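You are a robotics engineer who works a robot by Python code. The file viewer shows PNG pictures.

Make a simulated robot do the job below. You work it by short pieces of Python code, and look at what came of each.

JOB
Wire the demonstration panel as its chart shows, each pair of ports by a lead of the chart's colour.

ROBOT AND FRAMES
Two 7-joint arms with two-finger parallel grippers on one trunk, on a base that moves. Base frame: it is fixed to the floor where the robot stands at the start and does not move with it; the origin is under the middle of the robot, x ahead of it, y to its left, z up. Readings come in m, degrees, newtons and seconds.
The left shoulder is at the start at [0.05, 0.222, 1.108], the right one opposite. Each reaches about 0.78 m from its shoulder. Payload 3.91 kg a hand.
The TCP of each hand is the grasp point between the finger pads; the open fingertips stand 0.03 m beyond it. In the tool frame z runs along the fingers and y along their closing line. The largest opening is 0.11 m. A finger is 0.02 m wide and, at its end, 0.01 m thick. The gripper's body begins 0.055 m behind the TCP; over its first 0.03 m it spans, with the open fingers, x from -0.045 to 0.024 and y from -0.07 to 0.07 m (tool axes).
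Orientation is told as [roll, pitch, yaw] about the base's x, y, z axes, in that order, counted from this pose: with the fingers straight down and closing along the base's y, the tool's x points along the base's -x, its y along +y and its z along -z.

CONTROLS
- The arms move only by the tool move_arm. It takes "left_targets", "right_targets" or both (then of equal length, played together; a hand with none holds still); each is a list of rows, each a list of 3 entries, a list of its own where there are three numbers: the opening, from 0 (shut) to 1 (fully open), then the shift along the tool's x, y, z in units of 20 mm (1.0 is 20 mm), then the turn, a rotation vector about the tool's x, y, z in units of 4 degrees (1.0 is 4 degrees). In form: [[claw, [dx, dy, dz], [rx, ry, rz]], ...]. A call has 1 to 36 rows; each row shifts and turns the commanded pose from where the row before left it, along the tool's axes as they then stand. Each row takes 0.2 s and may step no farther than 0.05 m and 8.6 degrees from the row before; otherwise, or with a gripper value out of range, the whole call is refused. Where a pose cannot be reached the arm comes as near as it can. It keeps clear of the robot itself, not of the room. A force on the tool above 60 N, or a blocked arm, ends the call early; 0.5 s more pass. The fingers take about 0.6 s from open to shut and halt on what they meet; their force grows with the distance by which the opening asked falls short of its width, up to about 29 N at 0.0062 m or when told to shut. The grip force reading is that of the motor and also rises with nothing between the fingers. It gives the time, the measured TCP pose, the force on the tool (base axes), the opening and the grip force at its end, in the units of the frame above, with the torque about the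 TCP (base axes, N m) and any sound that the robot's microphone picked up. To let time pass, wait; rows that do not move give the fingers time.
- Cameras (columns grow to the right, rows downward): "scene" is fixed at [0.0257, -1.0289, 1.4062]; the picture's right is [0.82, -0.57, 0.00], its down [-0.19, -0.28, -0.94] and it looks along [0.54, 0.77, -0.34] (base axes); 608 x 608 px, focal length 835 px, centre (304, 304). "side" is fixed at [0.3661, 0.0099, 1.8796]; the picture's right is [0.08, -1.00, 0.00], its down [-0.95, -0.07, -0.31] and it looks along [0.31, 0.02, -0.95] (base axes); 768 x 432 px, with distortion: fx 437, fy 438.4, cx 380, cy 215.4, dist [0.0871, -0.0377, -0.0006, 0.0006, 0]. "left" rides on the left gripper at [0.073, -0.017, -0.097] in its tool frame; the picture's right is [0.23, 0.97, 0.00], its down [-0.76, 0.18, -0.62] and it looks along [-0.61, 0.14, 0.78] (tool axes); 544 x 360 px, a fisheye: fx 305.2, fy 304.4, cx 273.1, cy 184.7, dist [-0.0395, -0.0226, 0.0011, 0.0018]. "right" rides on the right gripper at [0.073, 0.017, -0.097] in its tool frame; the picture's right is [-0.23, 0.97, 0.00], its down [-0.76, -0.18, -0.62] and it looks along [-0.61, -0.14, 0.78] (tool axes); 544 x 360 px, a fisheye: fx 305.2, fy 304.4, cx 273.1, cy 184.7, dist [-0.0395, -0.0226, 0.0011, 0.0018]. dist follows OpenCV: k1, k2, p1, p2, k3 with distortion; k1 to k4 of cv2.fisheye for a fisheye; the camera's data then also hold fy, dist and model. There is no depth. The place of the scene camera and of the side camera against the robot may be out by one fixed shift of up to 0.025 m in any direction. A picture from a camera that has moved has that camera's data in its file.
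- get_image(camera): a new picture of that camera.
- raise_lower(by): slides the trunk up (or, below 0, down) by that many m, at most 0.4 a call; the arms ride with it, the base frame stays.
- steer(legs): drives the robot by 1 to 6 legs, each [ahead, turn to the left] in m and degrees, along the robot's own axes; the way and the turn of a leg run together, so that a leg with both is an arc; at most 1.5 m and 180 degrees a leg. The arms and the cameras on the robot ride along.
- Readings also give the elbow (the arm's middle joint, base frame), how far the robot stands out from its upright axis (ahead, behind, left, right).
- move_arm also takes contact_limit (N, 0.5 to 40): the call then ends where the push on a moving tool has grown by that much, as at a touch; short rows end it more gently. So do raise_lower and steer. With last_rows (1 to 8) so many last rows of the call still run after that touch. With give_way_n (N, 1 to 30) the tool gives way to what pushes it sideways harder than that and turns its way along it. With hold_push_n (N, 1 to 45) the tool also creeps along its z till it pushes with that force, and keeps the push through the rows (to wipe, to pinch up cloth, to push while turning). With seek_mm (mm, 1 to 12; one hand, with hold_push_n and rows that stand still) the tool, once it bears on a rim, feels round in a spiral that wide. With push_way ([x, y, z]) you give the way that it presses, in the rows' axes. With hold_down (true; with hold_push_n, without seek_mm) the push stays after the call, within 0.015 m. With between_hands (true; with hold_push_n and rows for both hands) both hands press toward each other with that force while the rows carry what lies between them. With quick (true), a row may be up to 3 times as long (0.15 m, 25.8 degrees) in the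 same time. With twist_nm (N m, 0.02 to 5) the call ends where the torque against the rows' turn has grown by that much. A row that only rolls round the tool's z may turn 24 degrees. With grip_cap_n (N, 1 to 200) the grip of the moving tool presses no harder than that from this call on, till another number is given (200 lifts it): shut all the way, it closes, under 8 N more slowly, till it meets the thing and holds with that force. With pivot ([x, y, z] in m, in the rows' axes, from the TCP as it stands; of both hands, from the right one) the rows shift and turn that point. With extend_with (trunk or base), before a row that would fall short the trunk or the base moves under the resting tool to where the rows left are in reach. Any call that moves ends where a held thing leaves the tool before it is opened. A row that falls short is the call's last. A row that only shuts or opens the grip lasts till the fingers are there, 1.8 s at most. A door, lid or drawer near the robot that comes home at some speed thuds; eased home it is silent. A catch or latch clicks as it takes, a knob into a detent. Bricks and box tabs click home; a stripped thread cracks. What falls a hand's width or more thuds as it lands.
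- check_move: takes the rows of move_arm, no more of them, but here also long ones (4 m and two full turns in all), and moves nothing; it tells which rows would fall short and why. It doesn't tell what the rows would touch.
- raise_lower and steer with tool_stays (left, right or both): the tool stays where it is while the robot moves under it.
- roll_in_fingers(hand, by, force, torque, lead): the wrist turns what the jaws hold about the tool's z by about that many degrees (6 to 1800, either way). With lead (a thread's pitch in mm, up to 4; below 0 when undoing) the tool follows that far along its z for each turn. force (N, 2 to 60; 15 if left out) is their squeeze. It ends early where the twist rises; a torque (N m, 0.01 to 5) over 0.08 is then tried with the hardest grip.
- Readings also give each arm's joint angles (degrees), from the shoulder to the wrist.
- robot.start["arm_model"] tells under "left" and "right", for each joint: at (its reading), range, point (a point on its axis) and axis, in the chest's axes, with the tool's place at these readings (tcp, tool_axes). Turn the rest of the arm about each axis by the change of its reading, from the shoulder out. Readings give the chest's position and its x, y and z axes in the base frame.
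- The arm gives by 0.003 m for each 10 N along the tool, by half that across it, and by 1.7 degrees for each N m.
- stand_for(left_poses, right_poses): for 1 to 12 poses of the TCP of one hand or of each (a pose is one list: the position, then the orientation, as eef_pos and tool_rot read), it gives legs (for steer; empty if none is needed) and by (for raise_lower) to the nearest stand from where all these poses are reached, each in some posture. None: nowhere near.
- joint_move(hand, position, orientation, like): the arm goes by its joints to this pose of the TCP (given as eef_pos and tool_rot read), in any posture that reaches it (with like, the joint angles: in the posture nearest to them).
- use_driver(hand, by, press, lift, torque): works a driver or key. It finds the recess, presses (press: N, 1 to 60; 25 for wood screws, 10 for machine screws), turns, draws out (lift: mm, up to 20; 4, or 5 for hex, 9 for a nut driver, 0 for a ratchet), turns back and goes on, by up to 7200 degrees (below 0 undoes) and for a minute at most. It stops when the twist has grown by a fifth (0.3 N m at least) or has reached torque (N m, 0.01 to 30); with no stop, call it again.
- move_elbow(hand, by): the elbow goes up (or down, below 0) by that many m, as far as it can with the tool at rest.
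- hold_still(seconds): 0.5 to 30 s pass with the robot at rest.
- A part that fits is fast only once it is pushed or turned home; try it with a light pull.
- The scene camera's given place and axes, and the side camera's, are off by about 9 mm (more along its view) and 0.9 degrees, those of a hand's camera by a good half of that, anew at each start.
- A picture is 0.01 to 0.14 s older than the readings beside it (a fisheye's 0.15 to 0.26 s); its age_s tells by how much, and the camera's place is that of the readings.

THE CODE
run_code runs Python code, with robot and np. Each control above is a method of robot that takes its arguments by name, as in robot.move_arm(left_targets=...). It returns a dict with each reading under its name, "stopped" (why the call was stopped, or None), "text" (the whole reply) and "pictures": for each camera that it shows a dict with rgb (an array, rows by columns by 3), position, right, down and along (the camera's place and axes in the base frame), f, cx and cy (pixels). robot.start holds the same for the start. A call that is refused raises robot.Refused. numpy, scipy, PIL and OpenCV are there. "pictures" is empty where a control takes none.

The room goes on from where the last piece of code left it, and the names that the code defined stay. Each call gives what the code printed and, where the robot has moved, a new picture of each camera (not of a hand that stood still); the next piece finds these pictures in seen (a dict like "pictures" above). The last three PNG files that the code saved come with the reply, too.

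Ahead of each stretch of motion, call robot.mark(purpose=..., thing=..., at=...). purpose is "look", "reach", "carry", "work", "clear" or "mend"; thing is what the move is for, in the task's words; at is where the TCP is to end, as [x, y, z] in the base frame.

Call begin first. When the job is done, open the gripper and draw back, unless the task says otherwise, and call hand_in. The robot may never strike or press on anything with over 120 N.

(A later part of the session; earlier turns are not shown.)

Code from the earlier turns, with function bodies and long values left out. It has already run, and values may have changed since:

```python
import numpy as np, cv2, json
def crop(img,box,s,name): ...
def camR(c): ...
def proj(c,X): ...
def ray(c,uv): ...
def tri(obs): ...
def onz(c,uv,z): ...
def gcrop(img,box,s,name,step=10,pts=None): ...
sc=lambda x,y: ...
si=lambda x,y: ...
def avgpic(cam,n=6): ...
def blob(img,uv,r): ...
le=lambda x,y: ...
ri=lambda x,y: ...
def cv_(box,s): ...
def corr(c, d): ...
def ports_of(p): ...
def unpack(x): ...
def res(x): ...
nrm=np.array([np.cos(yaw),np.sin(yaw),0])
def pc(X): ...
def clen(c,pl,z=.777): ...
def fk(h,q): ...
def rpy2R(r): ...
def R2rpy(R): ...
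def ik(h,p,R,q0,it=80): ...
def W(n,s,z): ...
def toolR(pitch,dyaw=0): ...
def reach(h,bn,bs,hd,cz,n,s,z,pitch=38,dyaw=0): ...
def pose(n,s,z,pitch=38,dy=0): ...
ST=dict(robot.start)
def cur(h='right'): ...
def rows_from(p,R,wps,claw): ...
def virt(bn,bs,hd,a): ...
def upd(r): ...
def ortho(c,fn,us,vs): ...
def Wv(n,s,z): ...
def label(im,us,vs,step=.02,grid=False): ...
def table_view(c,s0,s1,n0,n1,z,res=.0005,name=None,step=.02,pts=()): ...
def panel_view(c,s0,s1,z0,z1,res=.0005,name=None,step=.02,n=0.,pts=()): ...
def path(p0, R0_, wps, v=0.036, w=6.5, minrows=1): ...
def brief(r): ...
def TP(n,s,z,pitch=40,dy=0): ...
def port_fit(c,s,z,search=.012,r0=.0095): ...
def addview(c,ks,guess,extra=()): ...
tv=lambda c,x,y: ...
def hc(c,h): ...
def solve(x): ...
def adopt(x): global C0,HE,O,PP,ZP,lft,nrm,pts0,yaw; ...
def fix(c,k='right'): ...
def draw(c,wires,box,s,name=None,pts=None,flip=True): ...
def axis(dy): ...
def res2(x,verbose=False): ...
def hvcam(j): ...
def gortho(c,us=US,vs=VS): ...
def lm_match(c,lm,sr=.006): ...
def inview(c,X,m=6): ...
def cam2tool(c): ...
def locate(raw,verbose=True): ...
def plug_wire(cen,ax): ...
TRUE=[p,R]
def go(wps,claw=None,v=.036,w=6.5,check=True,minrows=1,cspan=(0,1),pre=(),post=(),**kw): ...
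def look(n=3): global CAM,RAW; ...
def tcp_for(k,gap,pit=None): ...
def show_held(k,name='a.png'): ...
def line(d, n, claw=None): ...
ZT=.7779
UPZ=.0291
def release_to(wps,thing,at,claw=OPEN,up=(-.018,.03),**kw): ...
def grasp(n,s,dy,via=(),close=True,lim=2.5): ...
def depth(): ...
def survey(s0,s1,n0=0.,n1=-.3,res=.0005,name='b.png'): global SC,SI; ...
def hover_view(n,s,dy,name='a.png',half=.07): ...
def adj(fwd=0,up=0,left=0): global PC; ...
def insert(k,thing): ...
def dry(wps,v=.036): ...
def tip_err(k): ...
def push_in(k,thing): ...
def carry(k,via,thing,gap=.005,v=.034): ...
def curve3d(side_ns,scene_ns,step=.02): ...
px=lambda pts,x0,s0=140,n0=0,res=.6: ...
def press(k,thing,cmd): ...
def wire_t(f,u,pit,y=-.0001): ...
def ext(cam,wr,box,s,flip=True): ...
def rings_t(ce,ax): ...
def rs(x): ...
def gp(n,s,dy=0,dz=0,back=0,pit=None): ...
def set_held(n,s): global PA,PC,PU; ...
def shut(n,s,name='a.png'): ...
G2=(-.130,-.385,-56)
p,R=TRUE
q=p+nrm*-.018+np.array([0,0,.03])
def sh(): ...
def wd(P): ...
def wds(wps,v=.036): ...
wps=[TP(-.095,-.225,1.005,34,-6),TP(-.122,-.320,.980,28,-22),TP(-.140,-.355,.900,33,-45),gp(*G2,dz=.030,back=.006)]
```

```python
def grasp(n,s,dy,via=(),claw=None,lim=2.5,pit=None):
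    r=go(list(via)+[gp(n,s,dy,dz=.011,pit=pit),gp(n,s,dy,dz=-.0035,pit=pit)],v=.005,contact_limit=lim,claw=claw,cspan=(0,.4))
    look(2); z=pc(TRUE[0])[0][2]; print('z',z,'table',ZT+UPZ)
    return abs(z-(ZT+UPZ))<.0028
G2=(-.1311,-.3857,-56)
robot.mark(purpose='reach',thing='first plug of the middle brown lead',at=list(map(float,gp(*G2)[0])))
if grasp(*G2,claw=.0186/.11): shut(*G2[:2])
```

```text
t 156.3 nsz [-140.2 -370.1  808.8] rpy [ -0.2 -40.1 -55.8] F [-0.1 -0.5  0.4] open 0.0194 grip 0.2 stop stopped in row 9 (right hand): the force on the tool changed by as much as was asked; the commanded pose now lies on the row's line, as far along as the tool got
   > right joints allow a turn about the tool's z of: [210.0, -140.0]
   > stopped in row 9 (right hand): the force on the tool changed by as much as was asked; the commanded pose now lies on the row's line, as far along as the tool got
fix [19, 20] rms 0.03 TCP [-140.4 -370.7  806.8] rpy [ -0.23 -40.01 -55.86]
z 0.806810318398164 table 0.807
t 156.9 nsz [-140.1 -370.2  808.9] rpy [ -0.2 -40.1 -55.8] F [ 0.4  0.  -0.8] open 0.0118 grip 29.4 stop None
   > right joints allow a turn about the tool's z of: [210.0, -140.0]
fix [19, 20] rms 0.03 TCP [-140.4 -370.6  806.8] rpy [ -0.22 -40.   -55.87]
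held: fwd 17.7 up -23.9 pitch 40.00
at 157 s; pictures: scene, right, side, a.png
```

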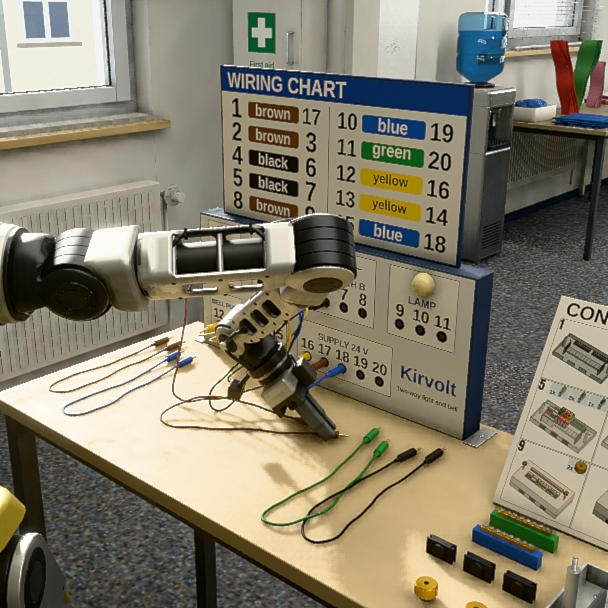

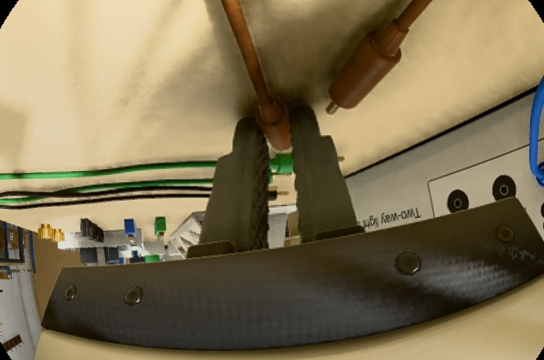

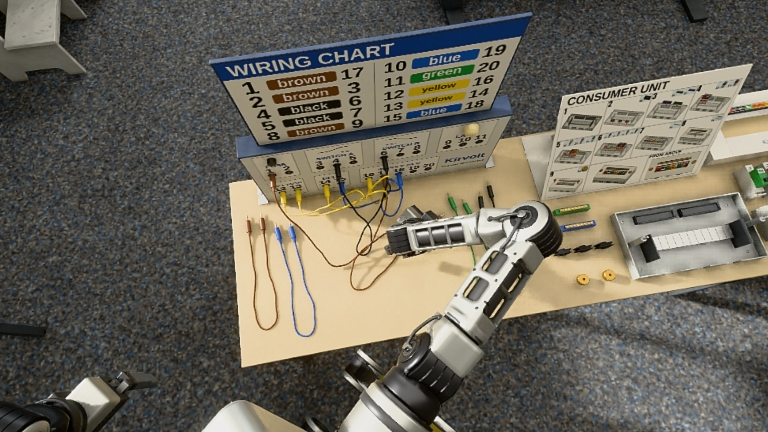

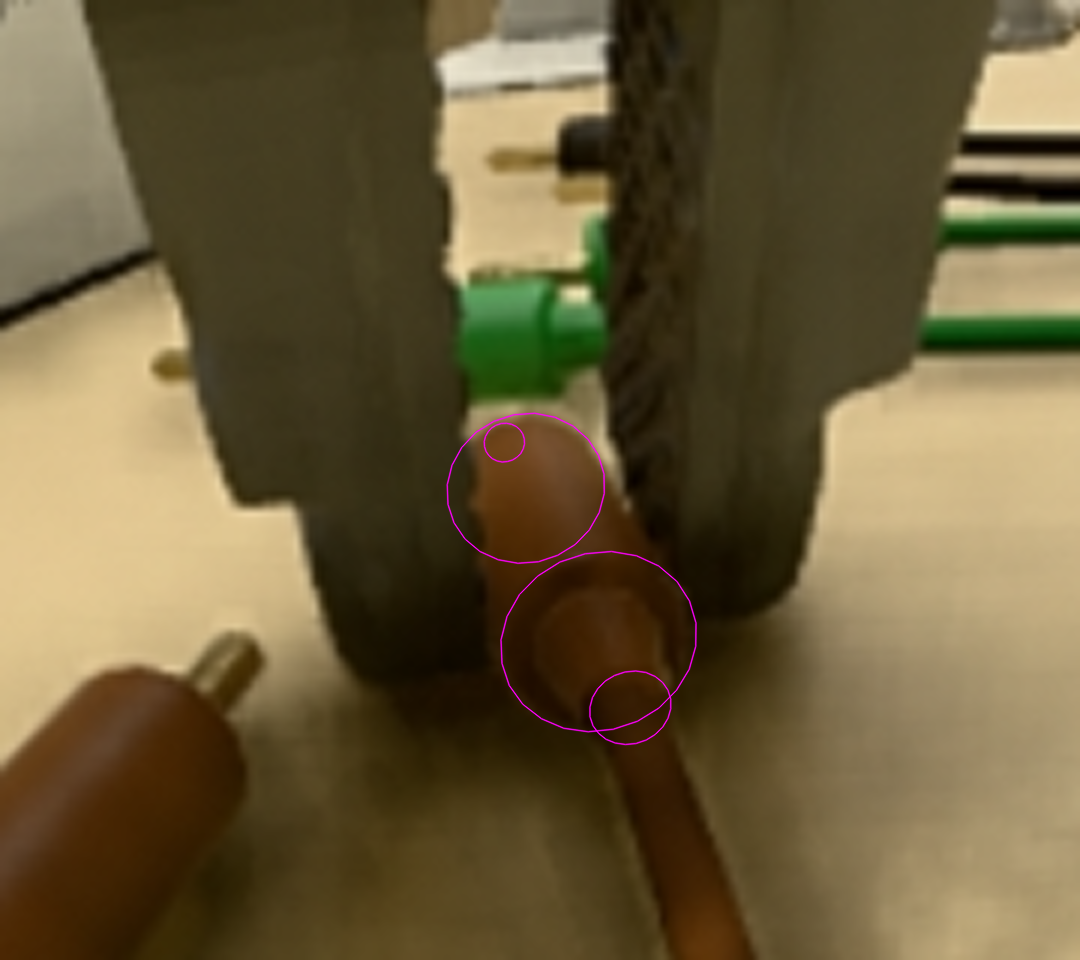

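```python
PC=wire_t(.0198,-.0246,0)[0]
via=[TP(-.146,-.362,.845,38,-54),TP(-.142,-.345,.915,32,-42),TP(-.130,-.290,.985,28,-26),TP(-.122,-.170,1.000,34,-12),TP(-.105,-.065,.982,40,-2)]
print(wds(via)); print(dry(via+[tcp_for(2,.006)]))
r=carry(2,via,'first plug of the middle brown lead',gap=.006,v=.036)
```

```text
[299, 280, 266, 260, 260, 265, 269, 268, 270, 277, 286, 299, 313, 319]
every row is in reach
t 161.4 nsz [-55.7 -41.2 967. ] rpy [ -0.  -39.9  -0.2] F [-0.5  0.5  0.1] open 0.0118 grip 28.4 stop None
   > right joints allow a turn about the tool's z of: [250.0, -100.0]
fix [1, 3, 4, 5, 6, 7, 8, 15, 16, 17, 18, 19, 't1', 't3', 't4', 't5', 't6', 't7', 't13', 't14', 't15', 't16', 't26'] rms 0.12 TCP [-55.9 -40.4 965.9] rpy [  0.04 -39.74  -0.16]
tip n -6.2, off s -1.1 z 0.3
[-45.8, 137.2, 32.8, 109.6, -109.9, 64.9, -72.9] [[-0.2148 -0.2918  1.2498]]
at 161 s; pictures: scene, right, side, a.png
```

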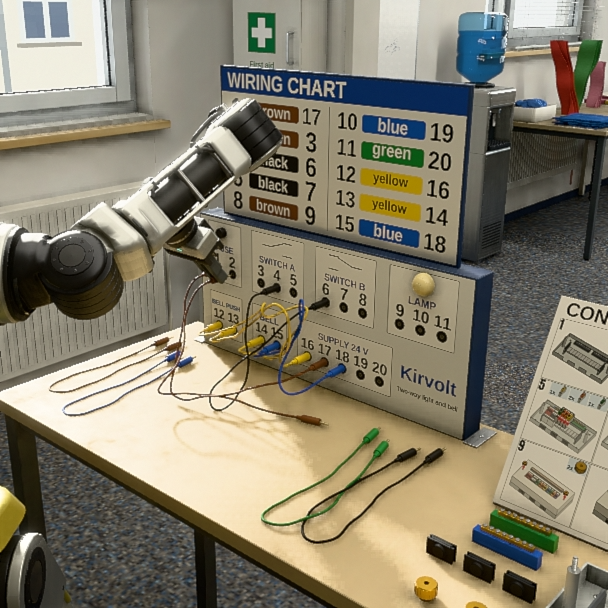

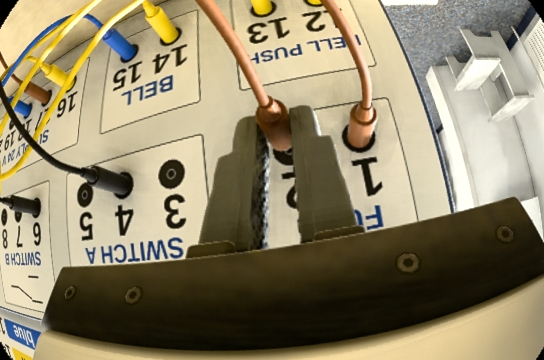

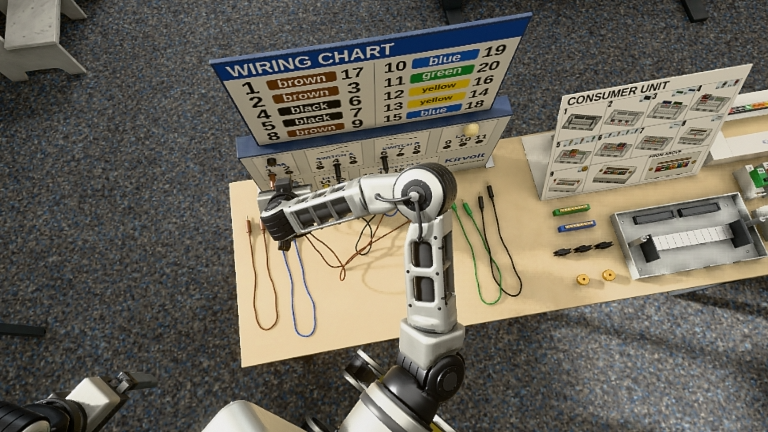

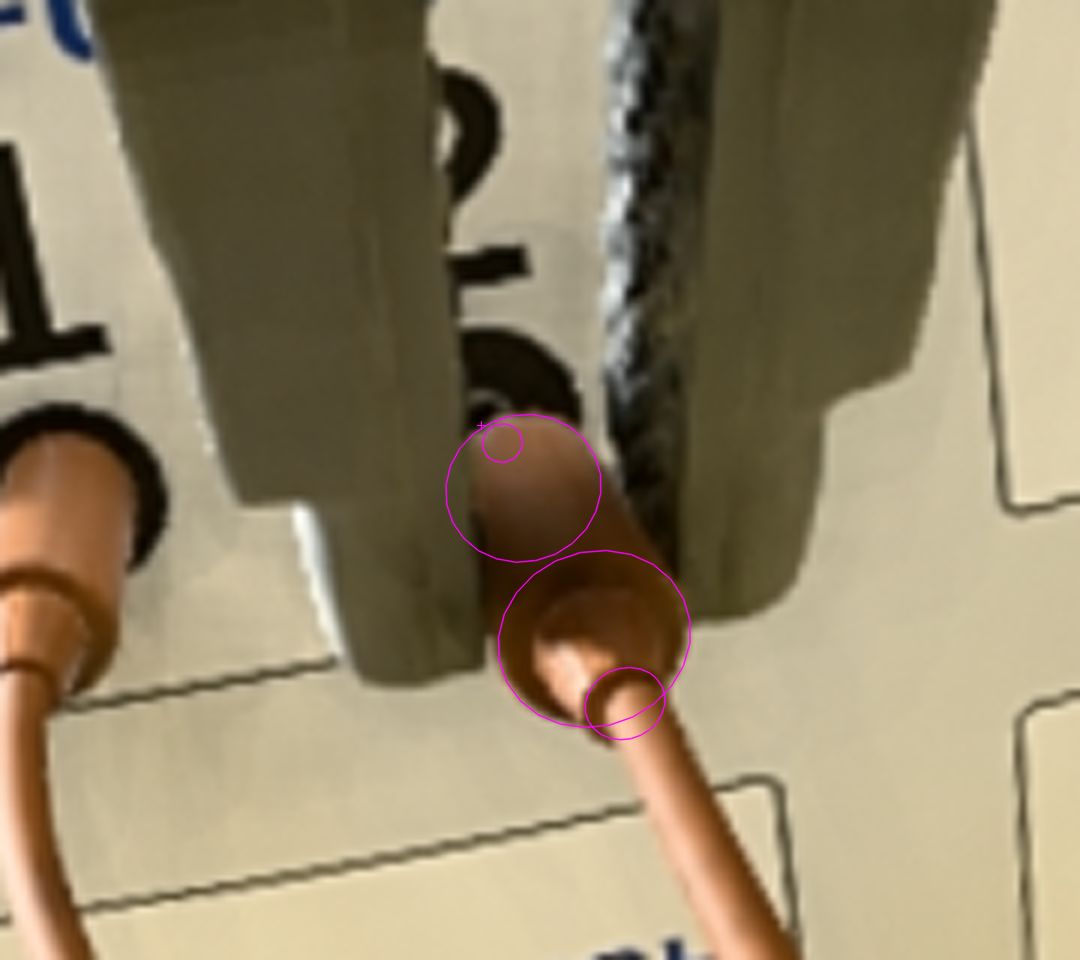

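```python
push_in(2,'first plug of the middle brown lead')
survey(.14,-.42,0.,-.32,res=.0005,name='b.png')
```

```text
t 162.8 nsz [-41.5 -39.5 968. ] rpy [  0.2 -39.6  -0.2] F [-2.6  2.4 -1.2] open 0.0118 grip 28.9 stop None
   > right joints allow a turn about the tool's z of: [250.0, -100.0]
fix [1, 3, 4, 5, 6, 7, 14, 15, 16, 18, 19, 't1', 't3', 't4', 't5', 't6', 't7', 't13', 't14', 't15', 't16', 't26'] rms 0.13 TCP [-42.6 -39.4 965.4] rpy [  0.25 -39.43  -0.11]
depth 7.0
t 164.3 nsz [-33.9 -38.4 968.8] rpy [  0.1 -40.1   0.1] F [ 6.4  1.5 -2.3] open 0.0118 grip 29.4 stop None
   > right joints allow a turn about the tool's z of: [250.0, -100.0]
   > heard: snap
fix [1, 3, 4, 5, 6, 14, 15, 16, 17, 18, 't1', 't3', 't4', 't5', 't6', 't14', 't15', 't16', 't17', 't26'] rms 0.13 TCP [-33.6 -39.6 965.1] rpy [  0.21 -39.73   0.13]
tip n 16.0, off s 0.2 z -0.6
SEATED pull 6.4 N
at 164 s; pictures: scene, right, side, a.png, b.png
```

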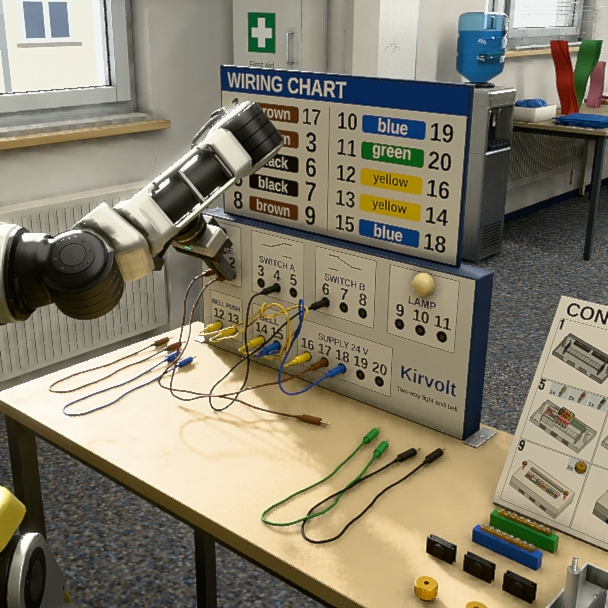

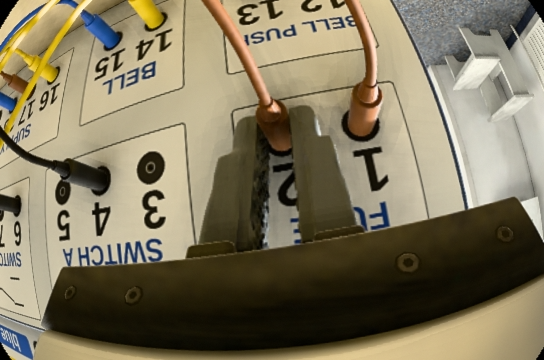

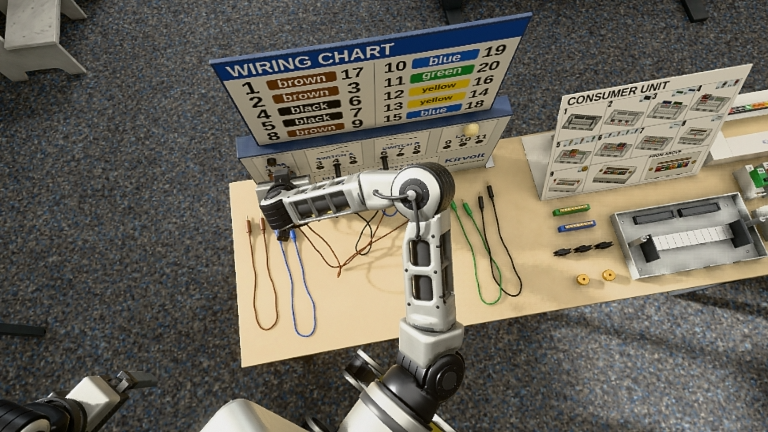

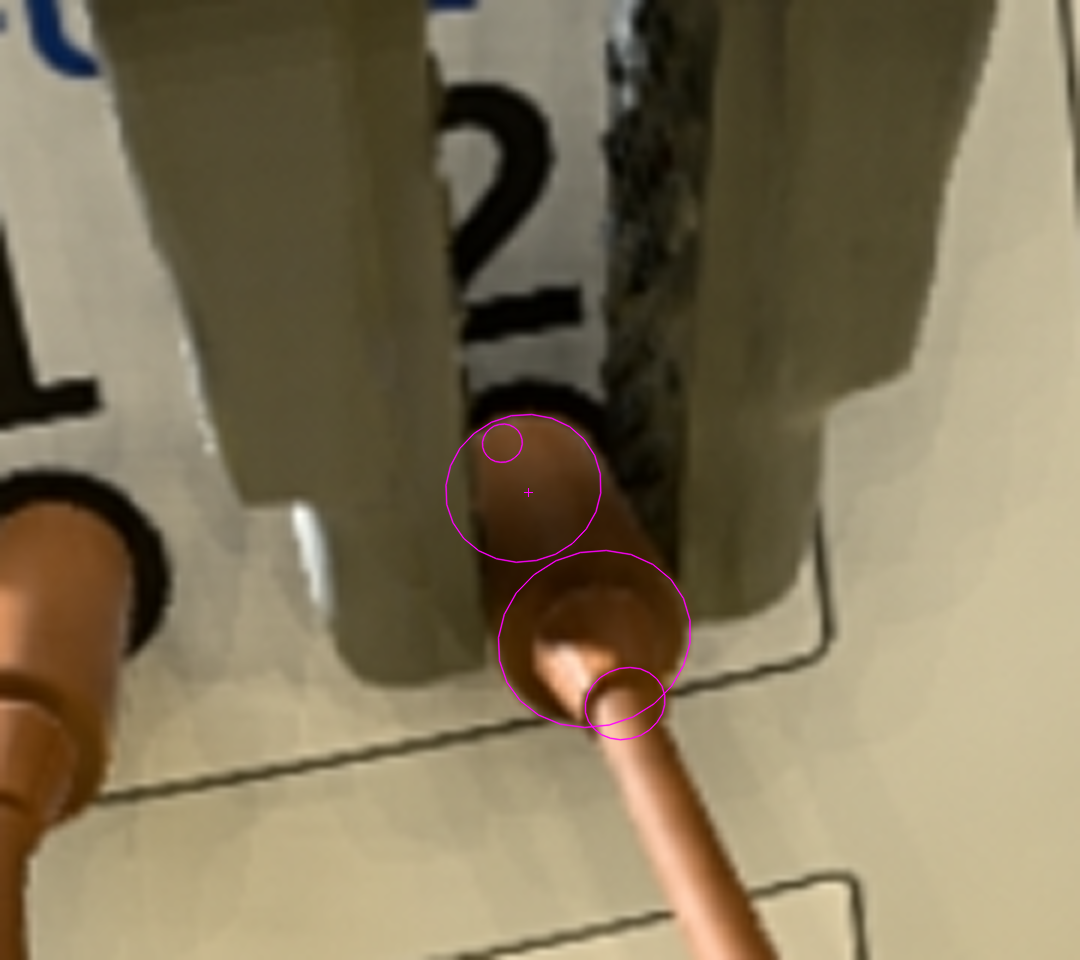

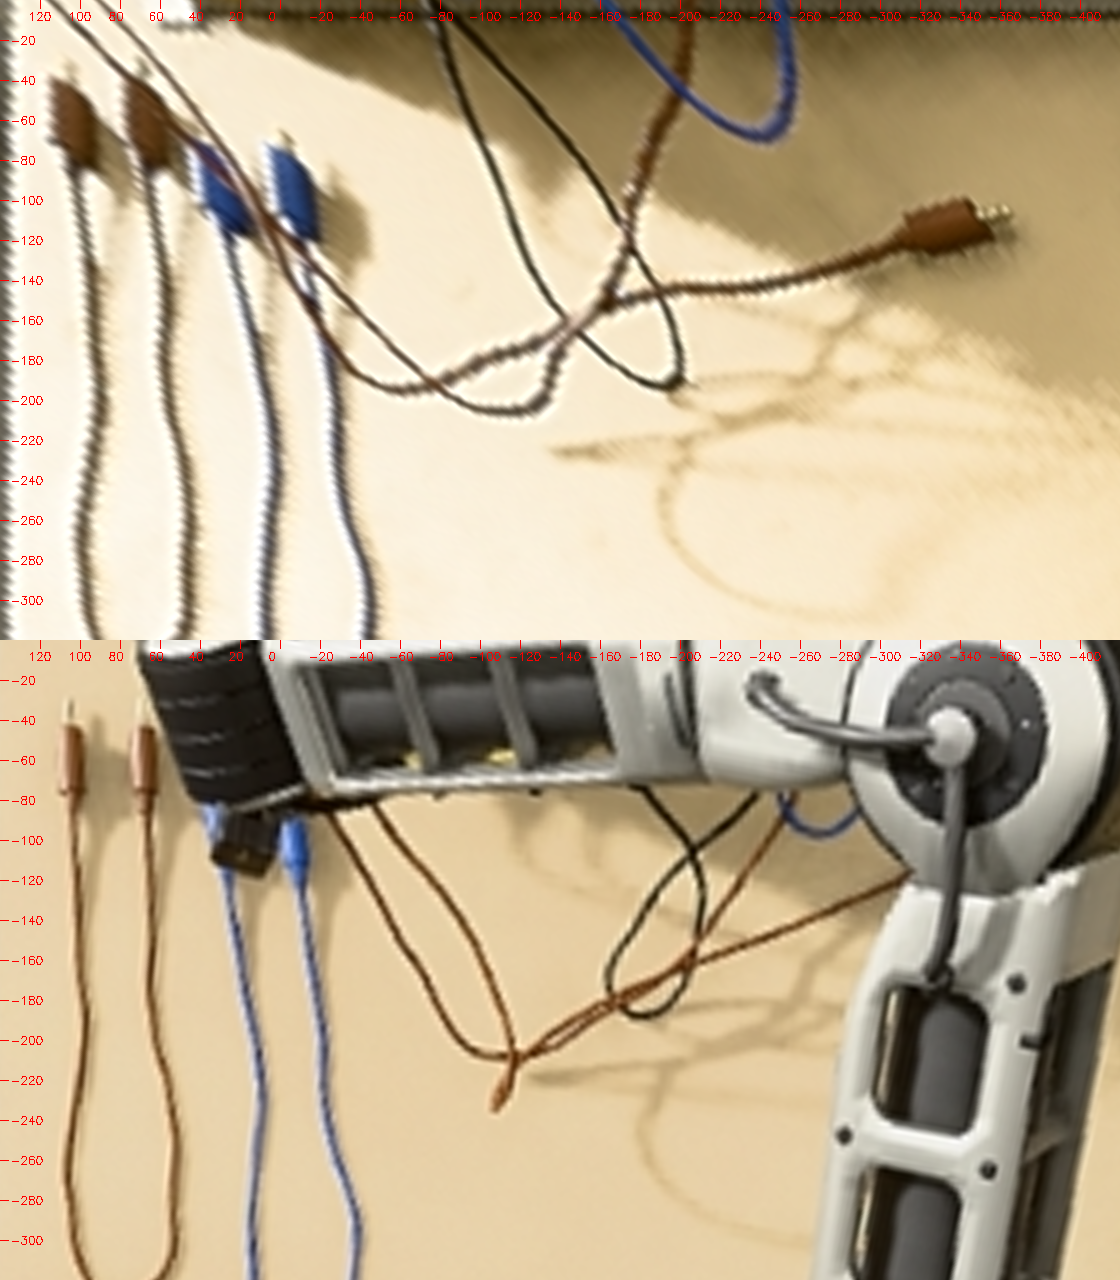

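```python
G1=(-.1135,-.333,-56)
p,R=TRUE; q=p+nrm*-.018+np.array([0,0,.03])
hv=TP(-.140,-.322,.842,40,-56)
wps=[TP(-.095,-.110,1.008,38,-4),TP(-.118,-.250,1.000,30,-16),TP(-.134,-.325,.960,28,-30),TP(-.146,-.332,.890,33,-48),hv]
print(wds([(q,R)]+wps)); d1=dry([(q,R)]+wps+[gp(*G1,dz=-.003)]); print(d1)
if 'every' in d1:
    r=release_to(wps,'second plug of the middle brown lead',gp(*G1)[0],claw=.032/.11,v=.04)
    look(); hover_view(G1[0],G1[1],-76); print(ST['right_joint angles'],pc(np.array(ST['right_elbow'])))
```

```text
[384, 373, 349, 320, 303, 291, 283, 277, 273, 268, 266, 262, 260, 262, 271, 287, 295]
every row is in reach
t 169.7 nsz [-145.2 -321.3  845.1] rpy [  0.1 -40.3 -56.3] F [-0.4  0.4  0.4] open 0.0318 grip 0.0 stop None
   > right joints allow a turn about the tool's z of: [230.0, -130.0]
fix [18, 19, 20, 't18', 't19', 't20'] rms 0.18 TCP [-144.7 -321.1  842.6] rpy [  0.08 -40.25 -56.14]
[-43.3, 82.8, 19.9, 129.0, -137.6, 104.5, -44.8] [[-0.2854 -0.4855  1.0702]]
at 170 s; pictures: scene, right, side, a.png
```

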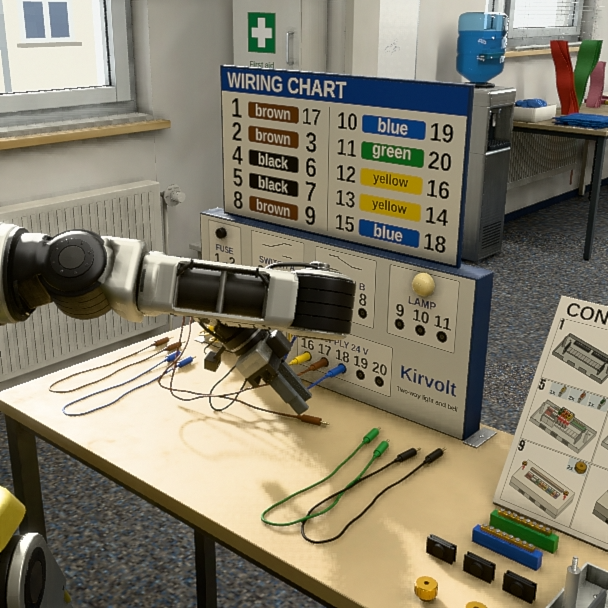

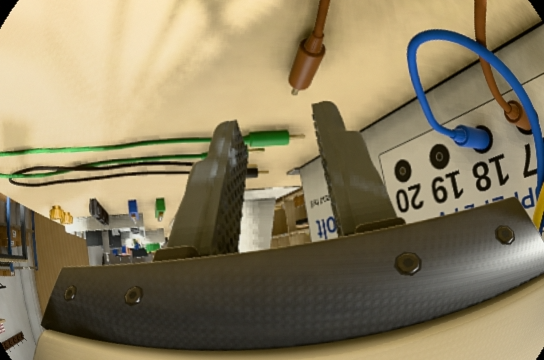

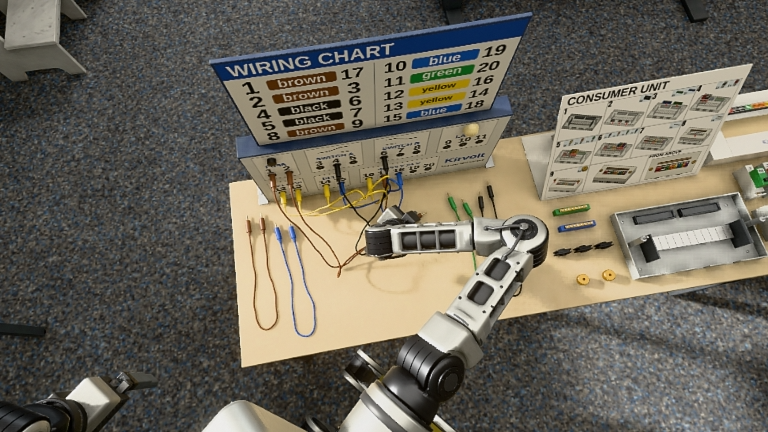

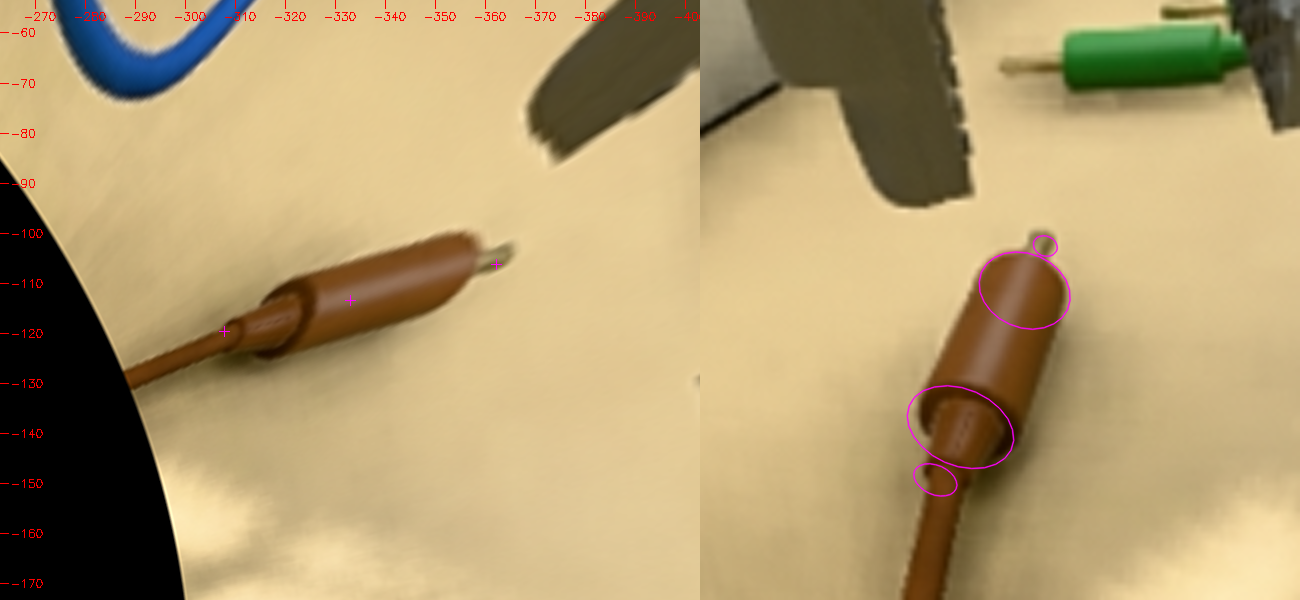

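```python
G1=(-.1133,-.3343,-59)
robot.mark(purpose='reach',thing='second plug of the middle brown lead',at=list(map(float,gp(*G1)[0])))
if grasp(*G1): shut(*G1[:2])
```

```text
t 172.5 nsz [-122.4 -320.1  808.6] rpy [ -0.1 -40.  -58.8] F [-1.   0.6  0.8] open 0.0318 grip 0.0 stop stopped in row 11 (right hand): the force on the tool changed by as much as was asked; the commanded pose now lies on the row's line, as far along as the tool got
   > right joints allow a turn about the tool's z of: [200.0, -160.0]
   > stopped in row 11 (right hand): the force on the tool changed by as much as was asked; the commanded pose now lies on the row's line, as far along as the tool got
fix [18, 19, 20] rms 0.12 TCP [-123.  -318.5  806.8] rpy [ -0.03 -39.85 -58.77]
z 0.8067805034516264 table 0.807
t 173.1 nsz [-122.2 -320.2  808.6] rpy [  0.  -39.9 -59.4] F [-0.4  0.5  0. ] open 0.0119 grip 29.7 stop None
   > right joints allow a turn about the tool's z of: [200.0, -160.0]
fix [18, 19, 20] rms 0.11 TCP [-123.  -318.3  806.8] rpy [  0.05 -39.84 -59.33]
held: fwd 18.7 up -23.9 pitch 39.84
at 173 s; pictures: scene, right, side, a.png
```

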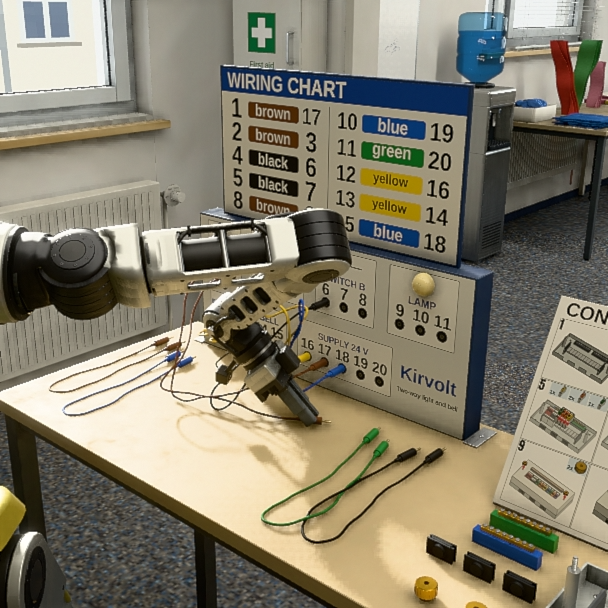

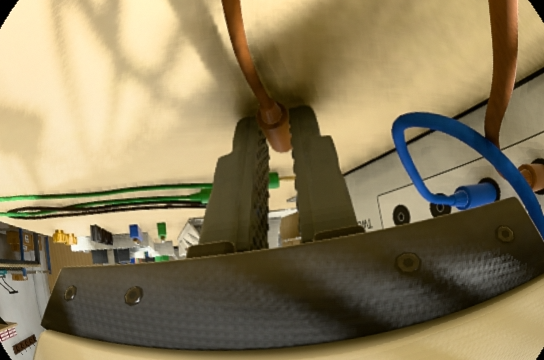

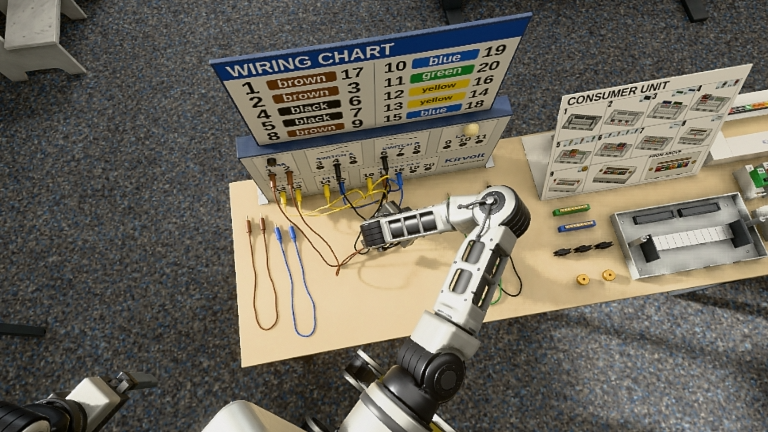

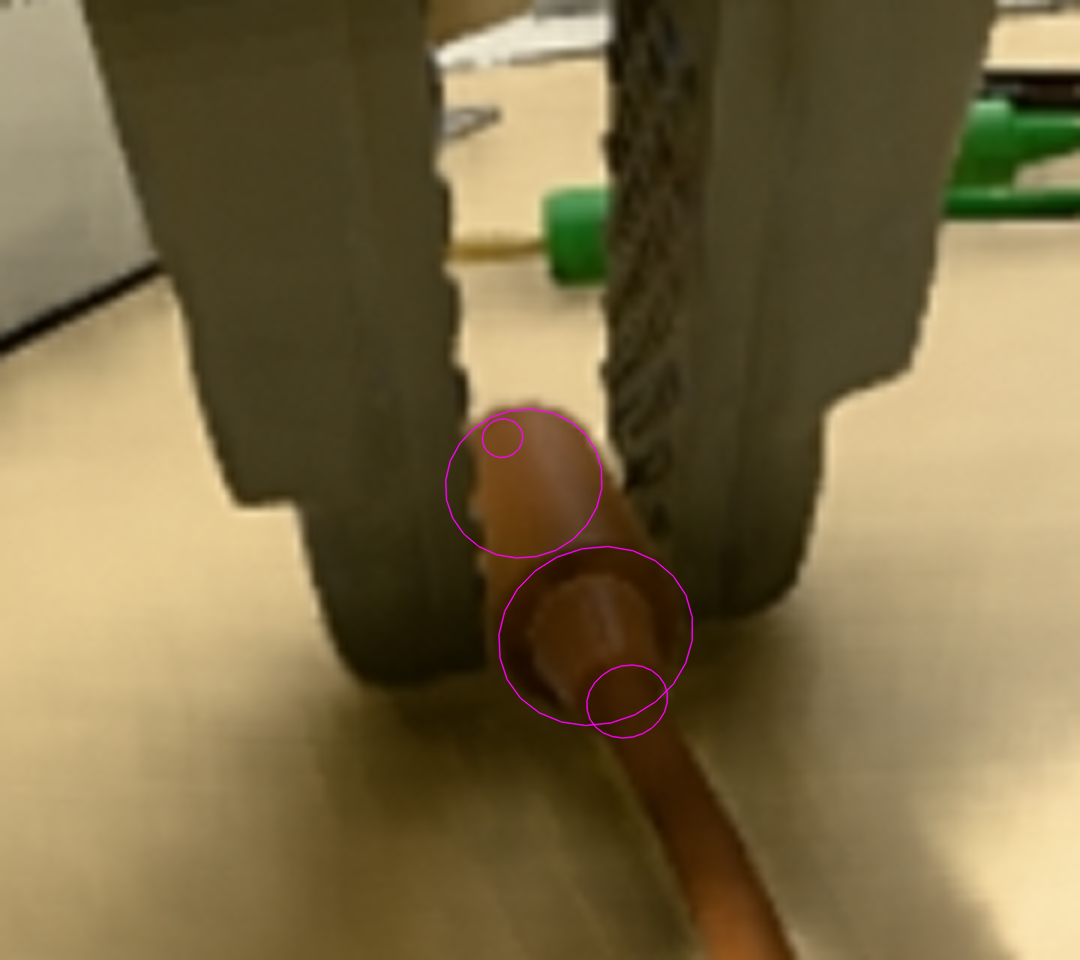

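```python
adj(fwd=1.5)
via=[TP(-.138,-.320,.842,38,-55),TP(-.143,-.312,.915,31,-40),TP(-.132,-.255,.982,29,-24),TP(-.120,-.150,.990,36,-7)]
print(wds(via)); print(dry(via+[tcp_for(3,.006)]))
r=carry(3,via,'second plug of the middle brown lead',gap=.006,v=.036)
```

```text
[317, 290, 272, 261, 254, 256, 263, 264, 266, 272, 275]
every row is in reach
t 176.8 nsz [ -57.  -113.8  967.3] rpy [ -0.5 -39.9   0.2] F [0.  0.1 0.6] open 0.0119 grip 29.0 stop None
   > right joints allow a turn about the tool's z of: [260.0, -100.0]
fix [1, 2, 5, 6, 7, 8, 9, 16, 17, 19, 't1', 't2', 't5', 't6', 't7', 't8', 't13', 't14', 't17'] rms 0.10 TCP [ -57.  -114.1  964.6] rpy [ -0.36 -39.83   0.25]
tip n -6.9, off s -0.6 z -0.1
[-46.6, 114.1, 40.8, 119.2, -120.8, 76.1, -83.5] [[-0.2186 -0.3918  1.1849]]
at 177 s; pictures: scene, right, side, a.png
```

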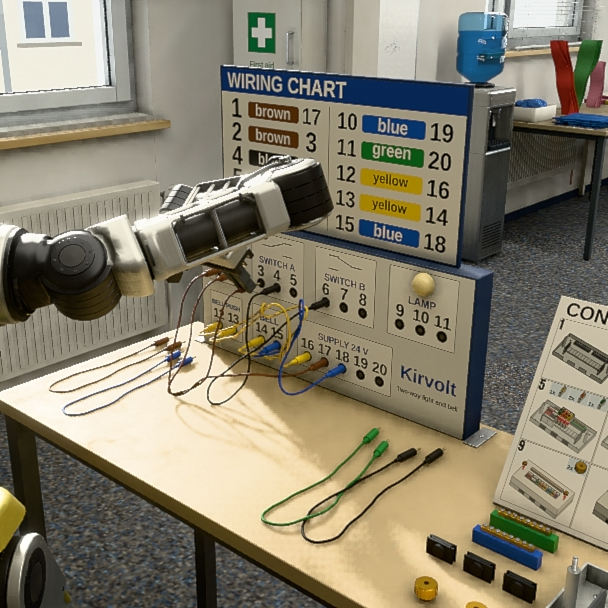

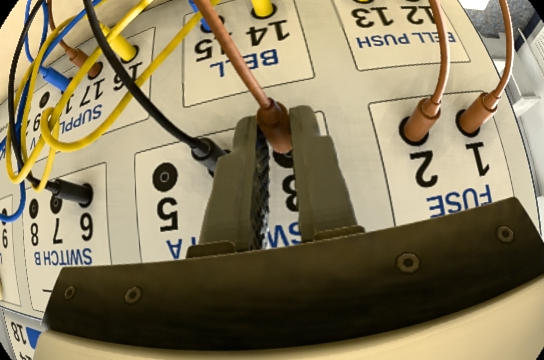

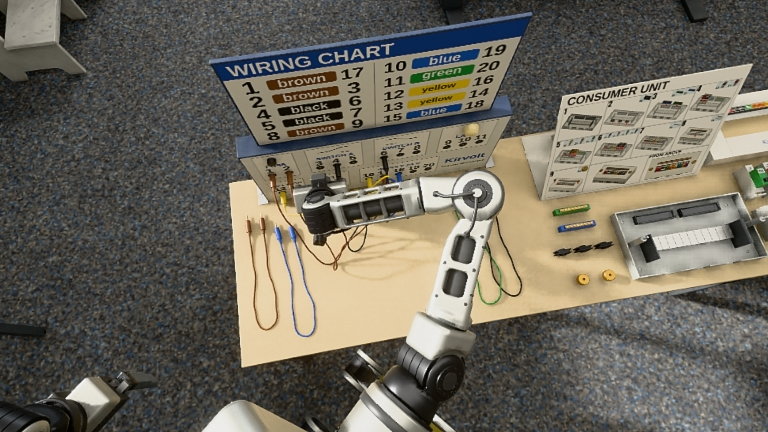

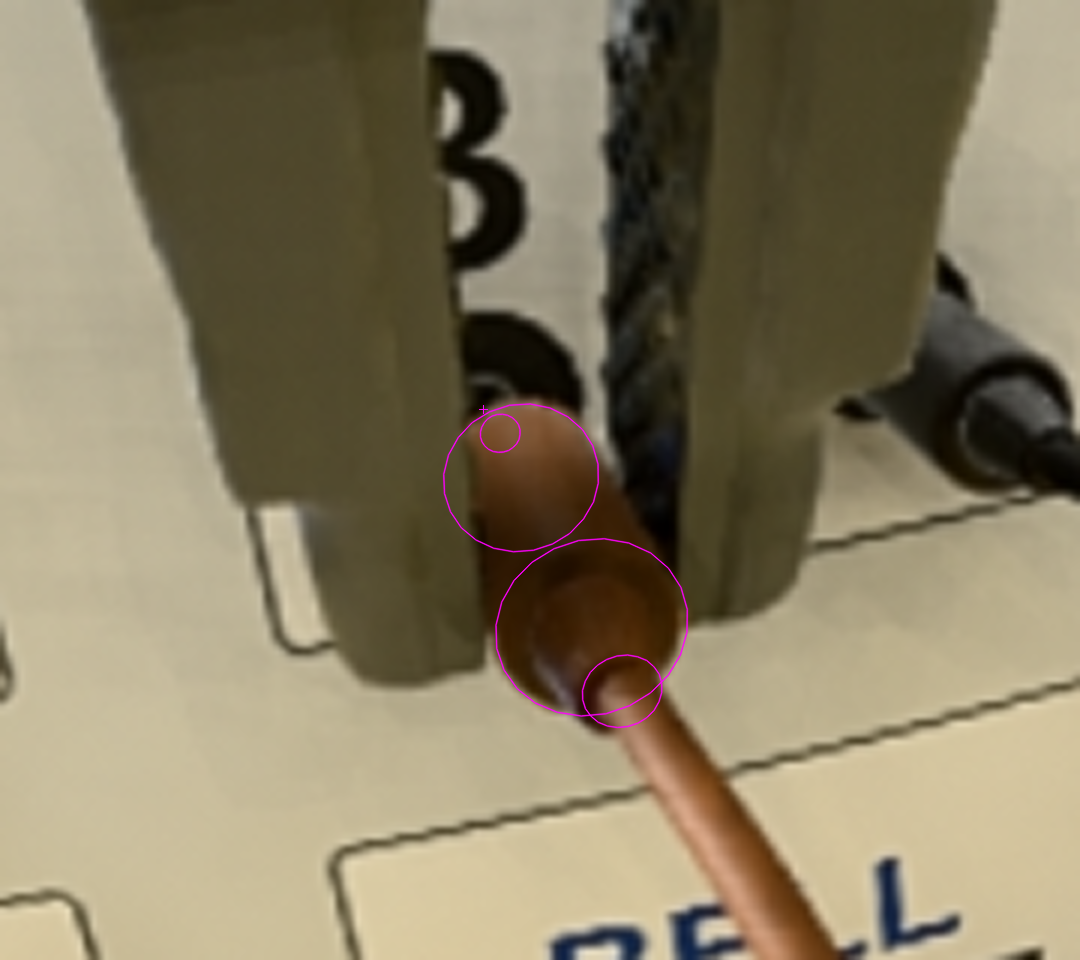

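```python
def press(k,thing,cmd):
    push=.0225-cmd; n=max(2,int(round(push/.004)))
    rows=line(nrm*push,n)+line(0*nrm,1)+line(-nrm*.0095,2)
    r=upd(robot.move_arm(right_targets=rows)); brief(r)
    F=np.array(ST['right_contact_force'])@nrm; snap='snap' in r['text']
    if snap and F<1.:
        r=upd(robot.move_arm(right_targets=line(-nrm*(3.5-F)/2600,1))); F=np.array(ST['right_contact_force'])@nrm
    look(); show_held(k)
    ok=snap and depth()>.0115 and F>.8
    print('SEATED' if ok else 'CHECK','pull %.1f N'%F); return ok
push_in(3,'second plug of the middle brown lead')
survey(.14,-.42,0.,-.38,res=.0005,name='b.png')
```

```text
t 178.2 nsz [ -41.  -112.5  966.3] rpy [  0.  -39.5   0.2] F [-4.5  0.4 -0.9] open 0.0119 grip 29.3 stop None
   > right joints allow a turn about the tool's z of: [260.0, -100.0]
fix [1, 2, 4, 5, 6, 7, 8, 15, 16, 17, 18, 20, 't1', 't2', 't5', 't6', 't7', 't8', 't14', 't17', 't18'] rms 0.14 TCP [ -42.1 -113.5  964.5] rpy [  0.04 -39.42   0.2 ]
depth 7.9
t 179.7 nsz [ -35.3 -112.8  966.6] rpy [  0.1 -39.9   0.1] F [ 3.4  1.  -2.8] open 0.0119 grip 29.5 stop None
   > right joints allow a turn about the tool's z of: [260.0, -100.0]
   > heard: snap
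fix [1, 2, 4, 5, 6, 7, 8, 18, 't1', 't2', 't5', 't6', 't7', 't8', 't17', 't18'] rms 0.15 TCP [ -34.7 -113.6  964.5] rpy [  0.09 -39.4    0.22]
tip n 15.3, off s 0.2 z -0.6
SEATED pull 3.4 N
at 180 s; pictures: scene, right, side, a.png, b.png
```

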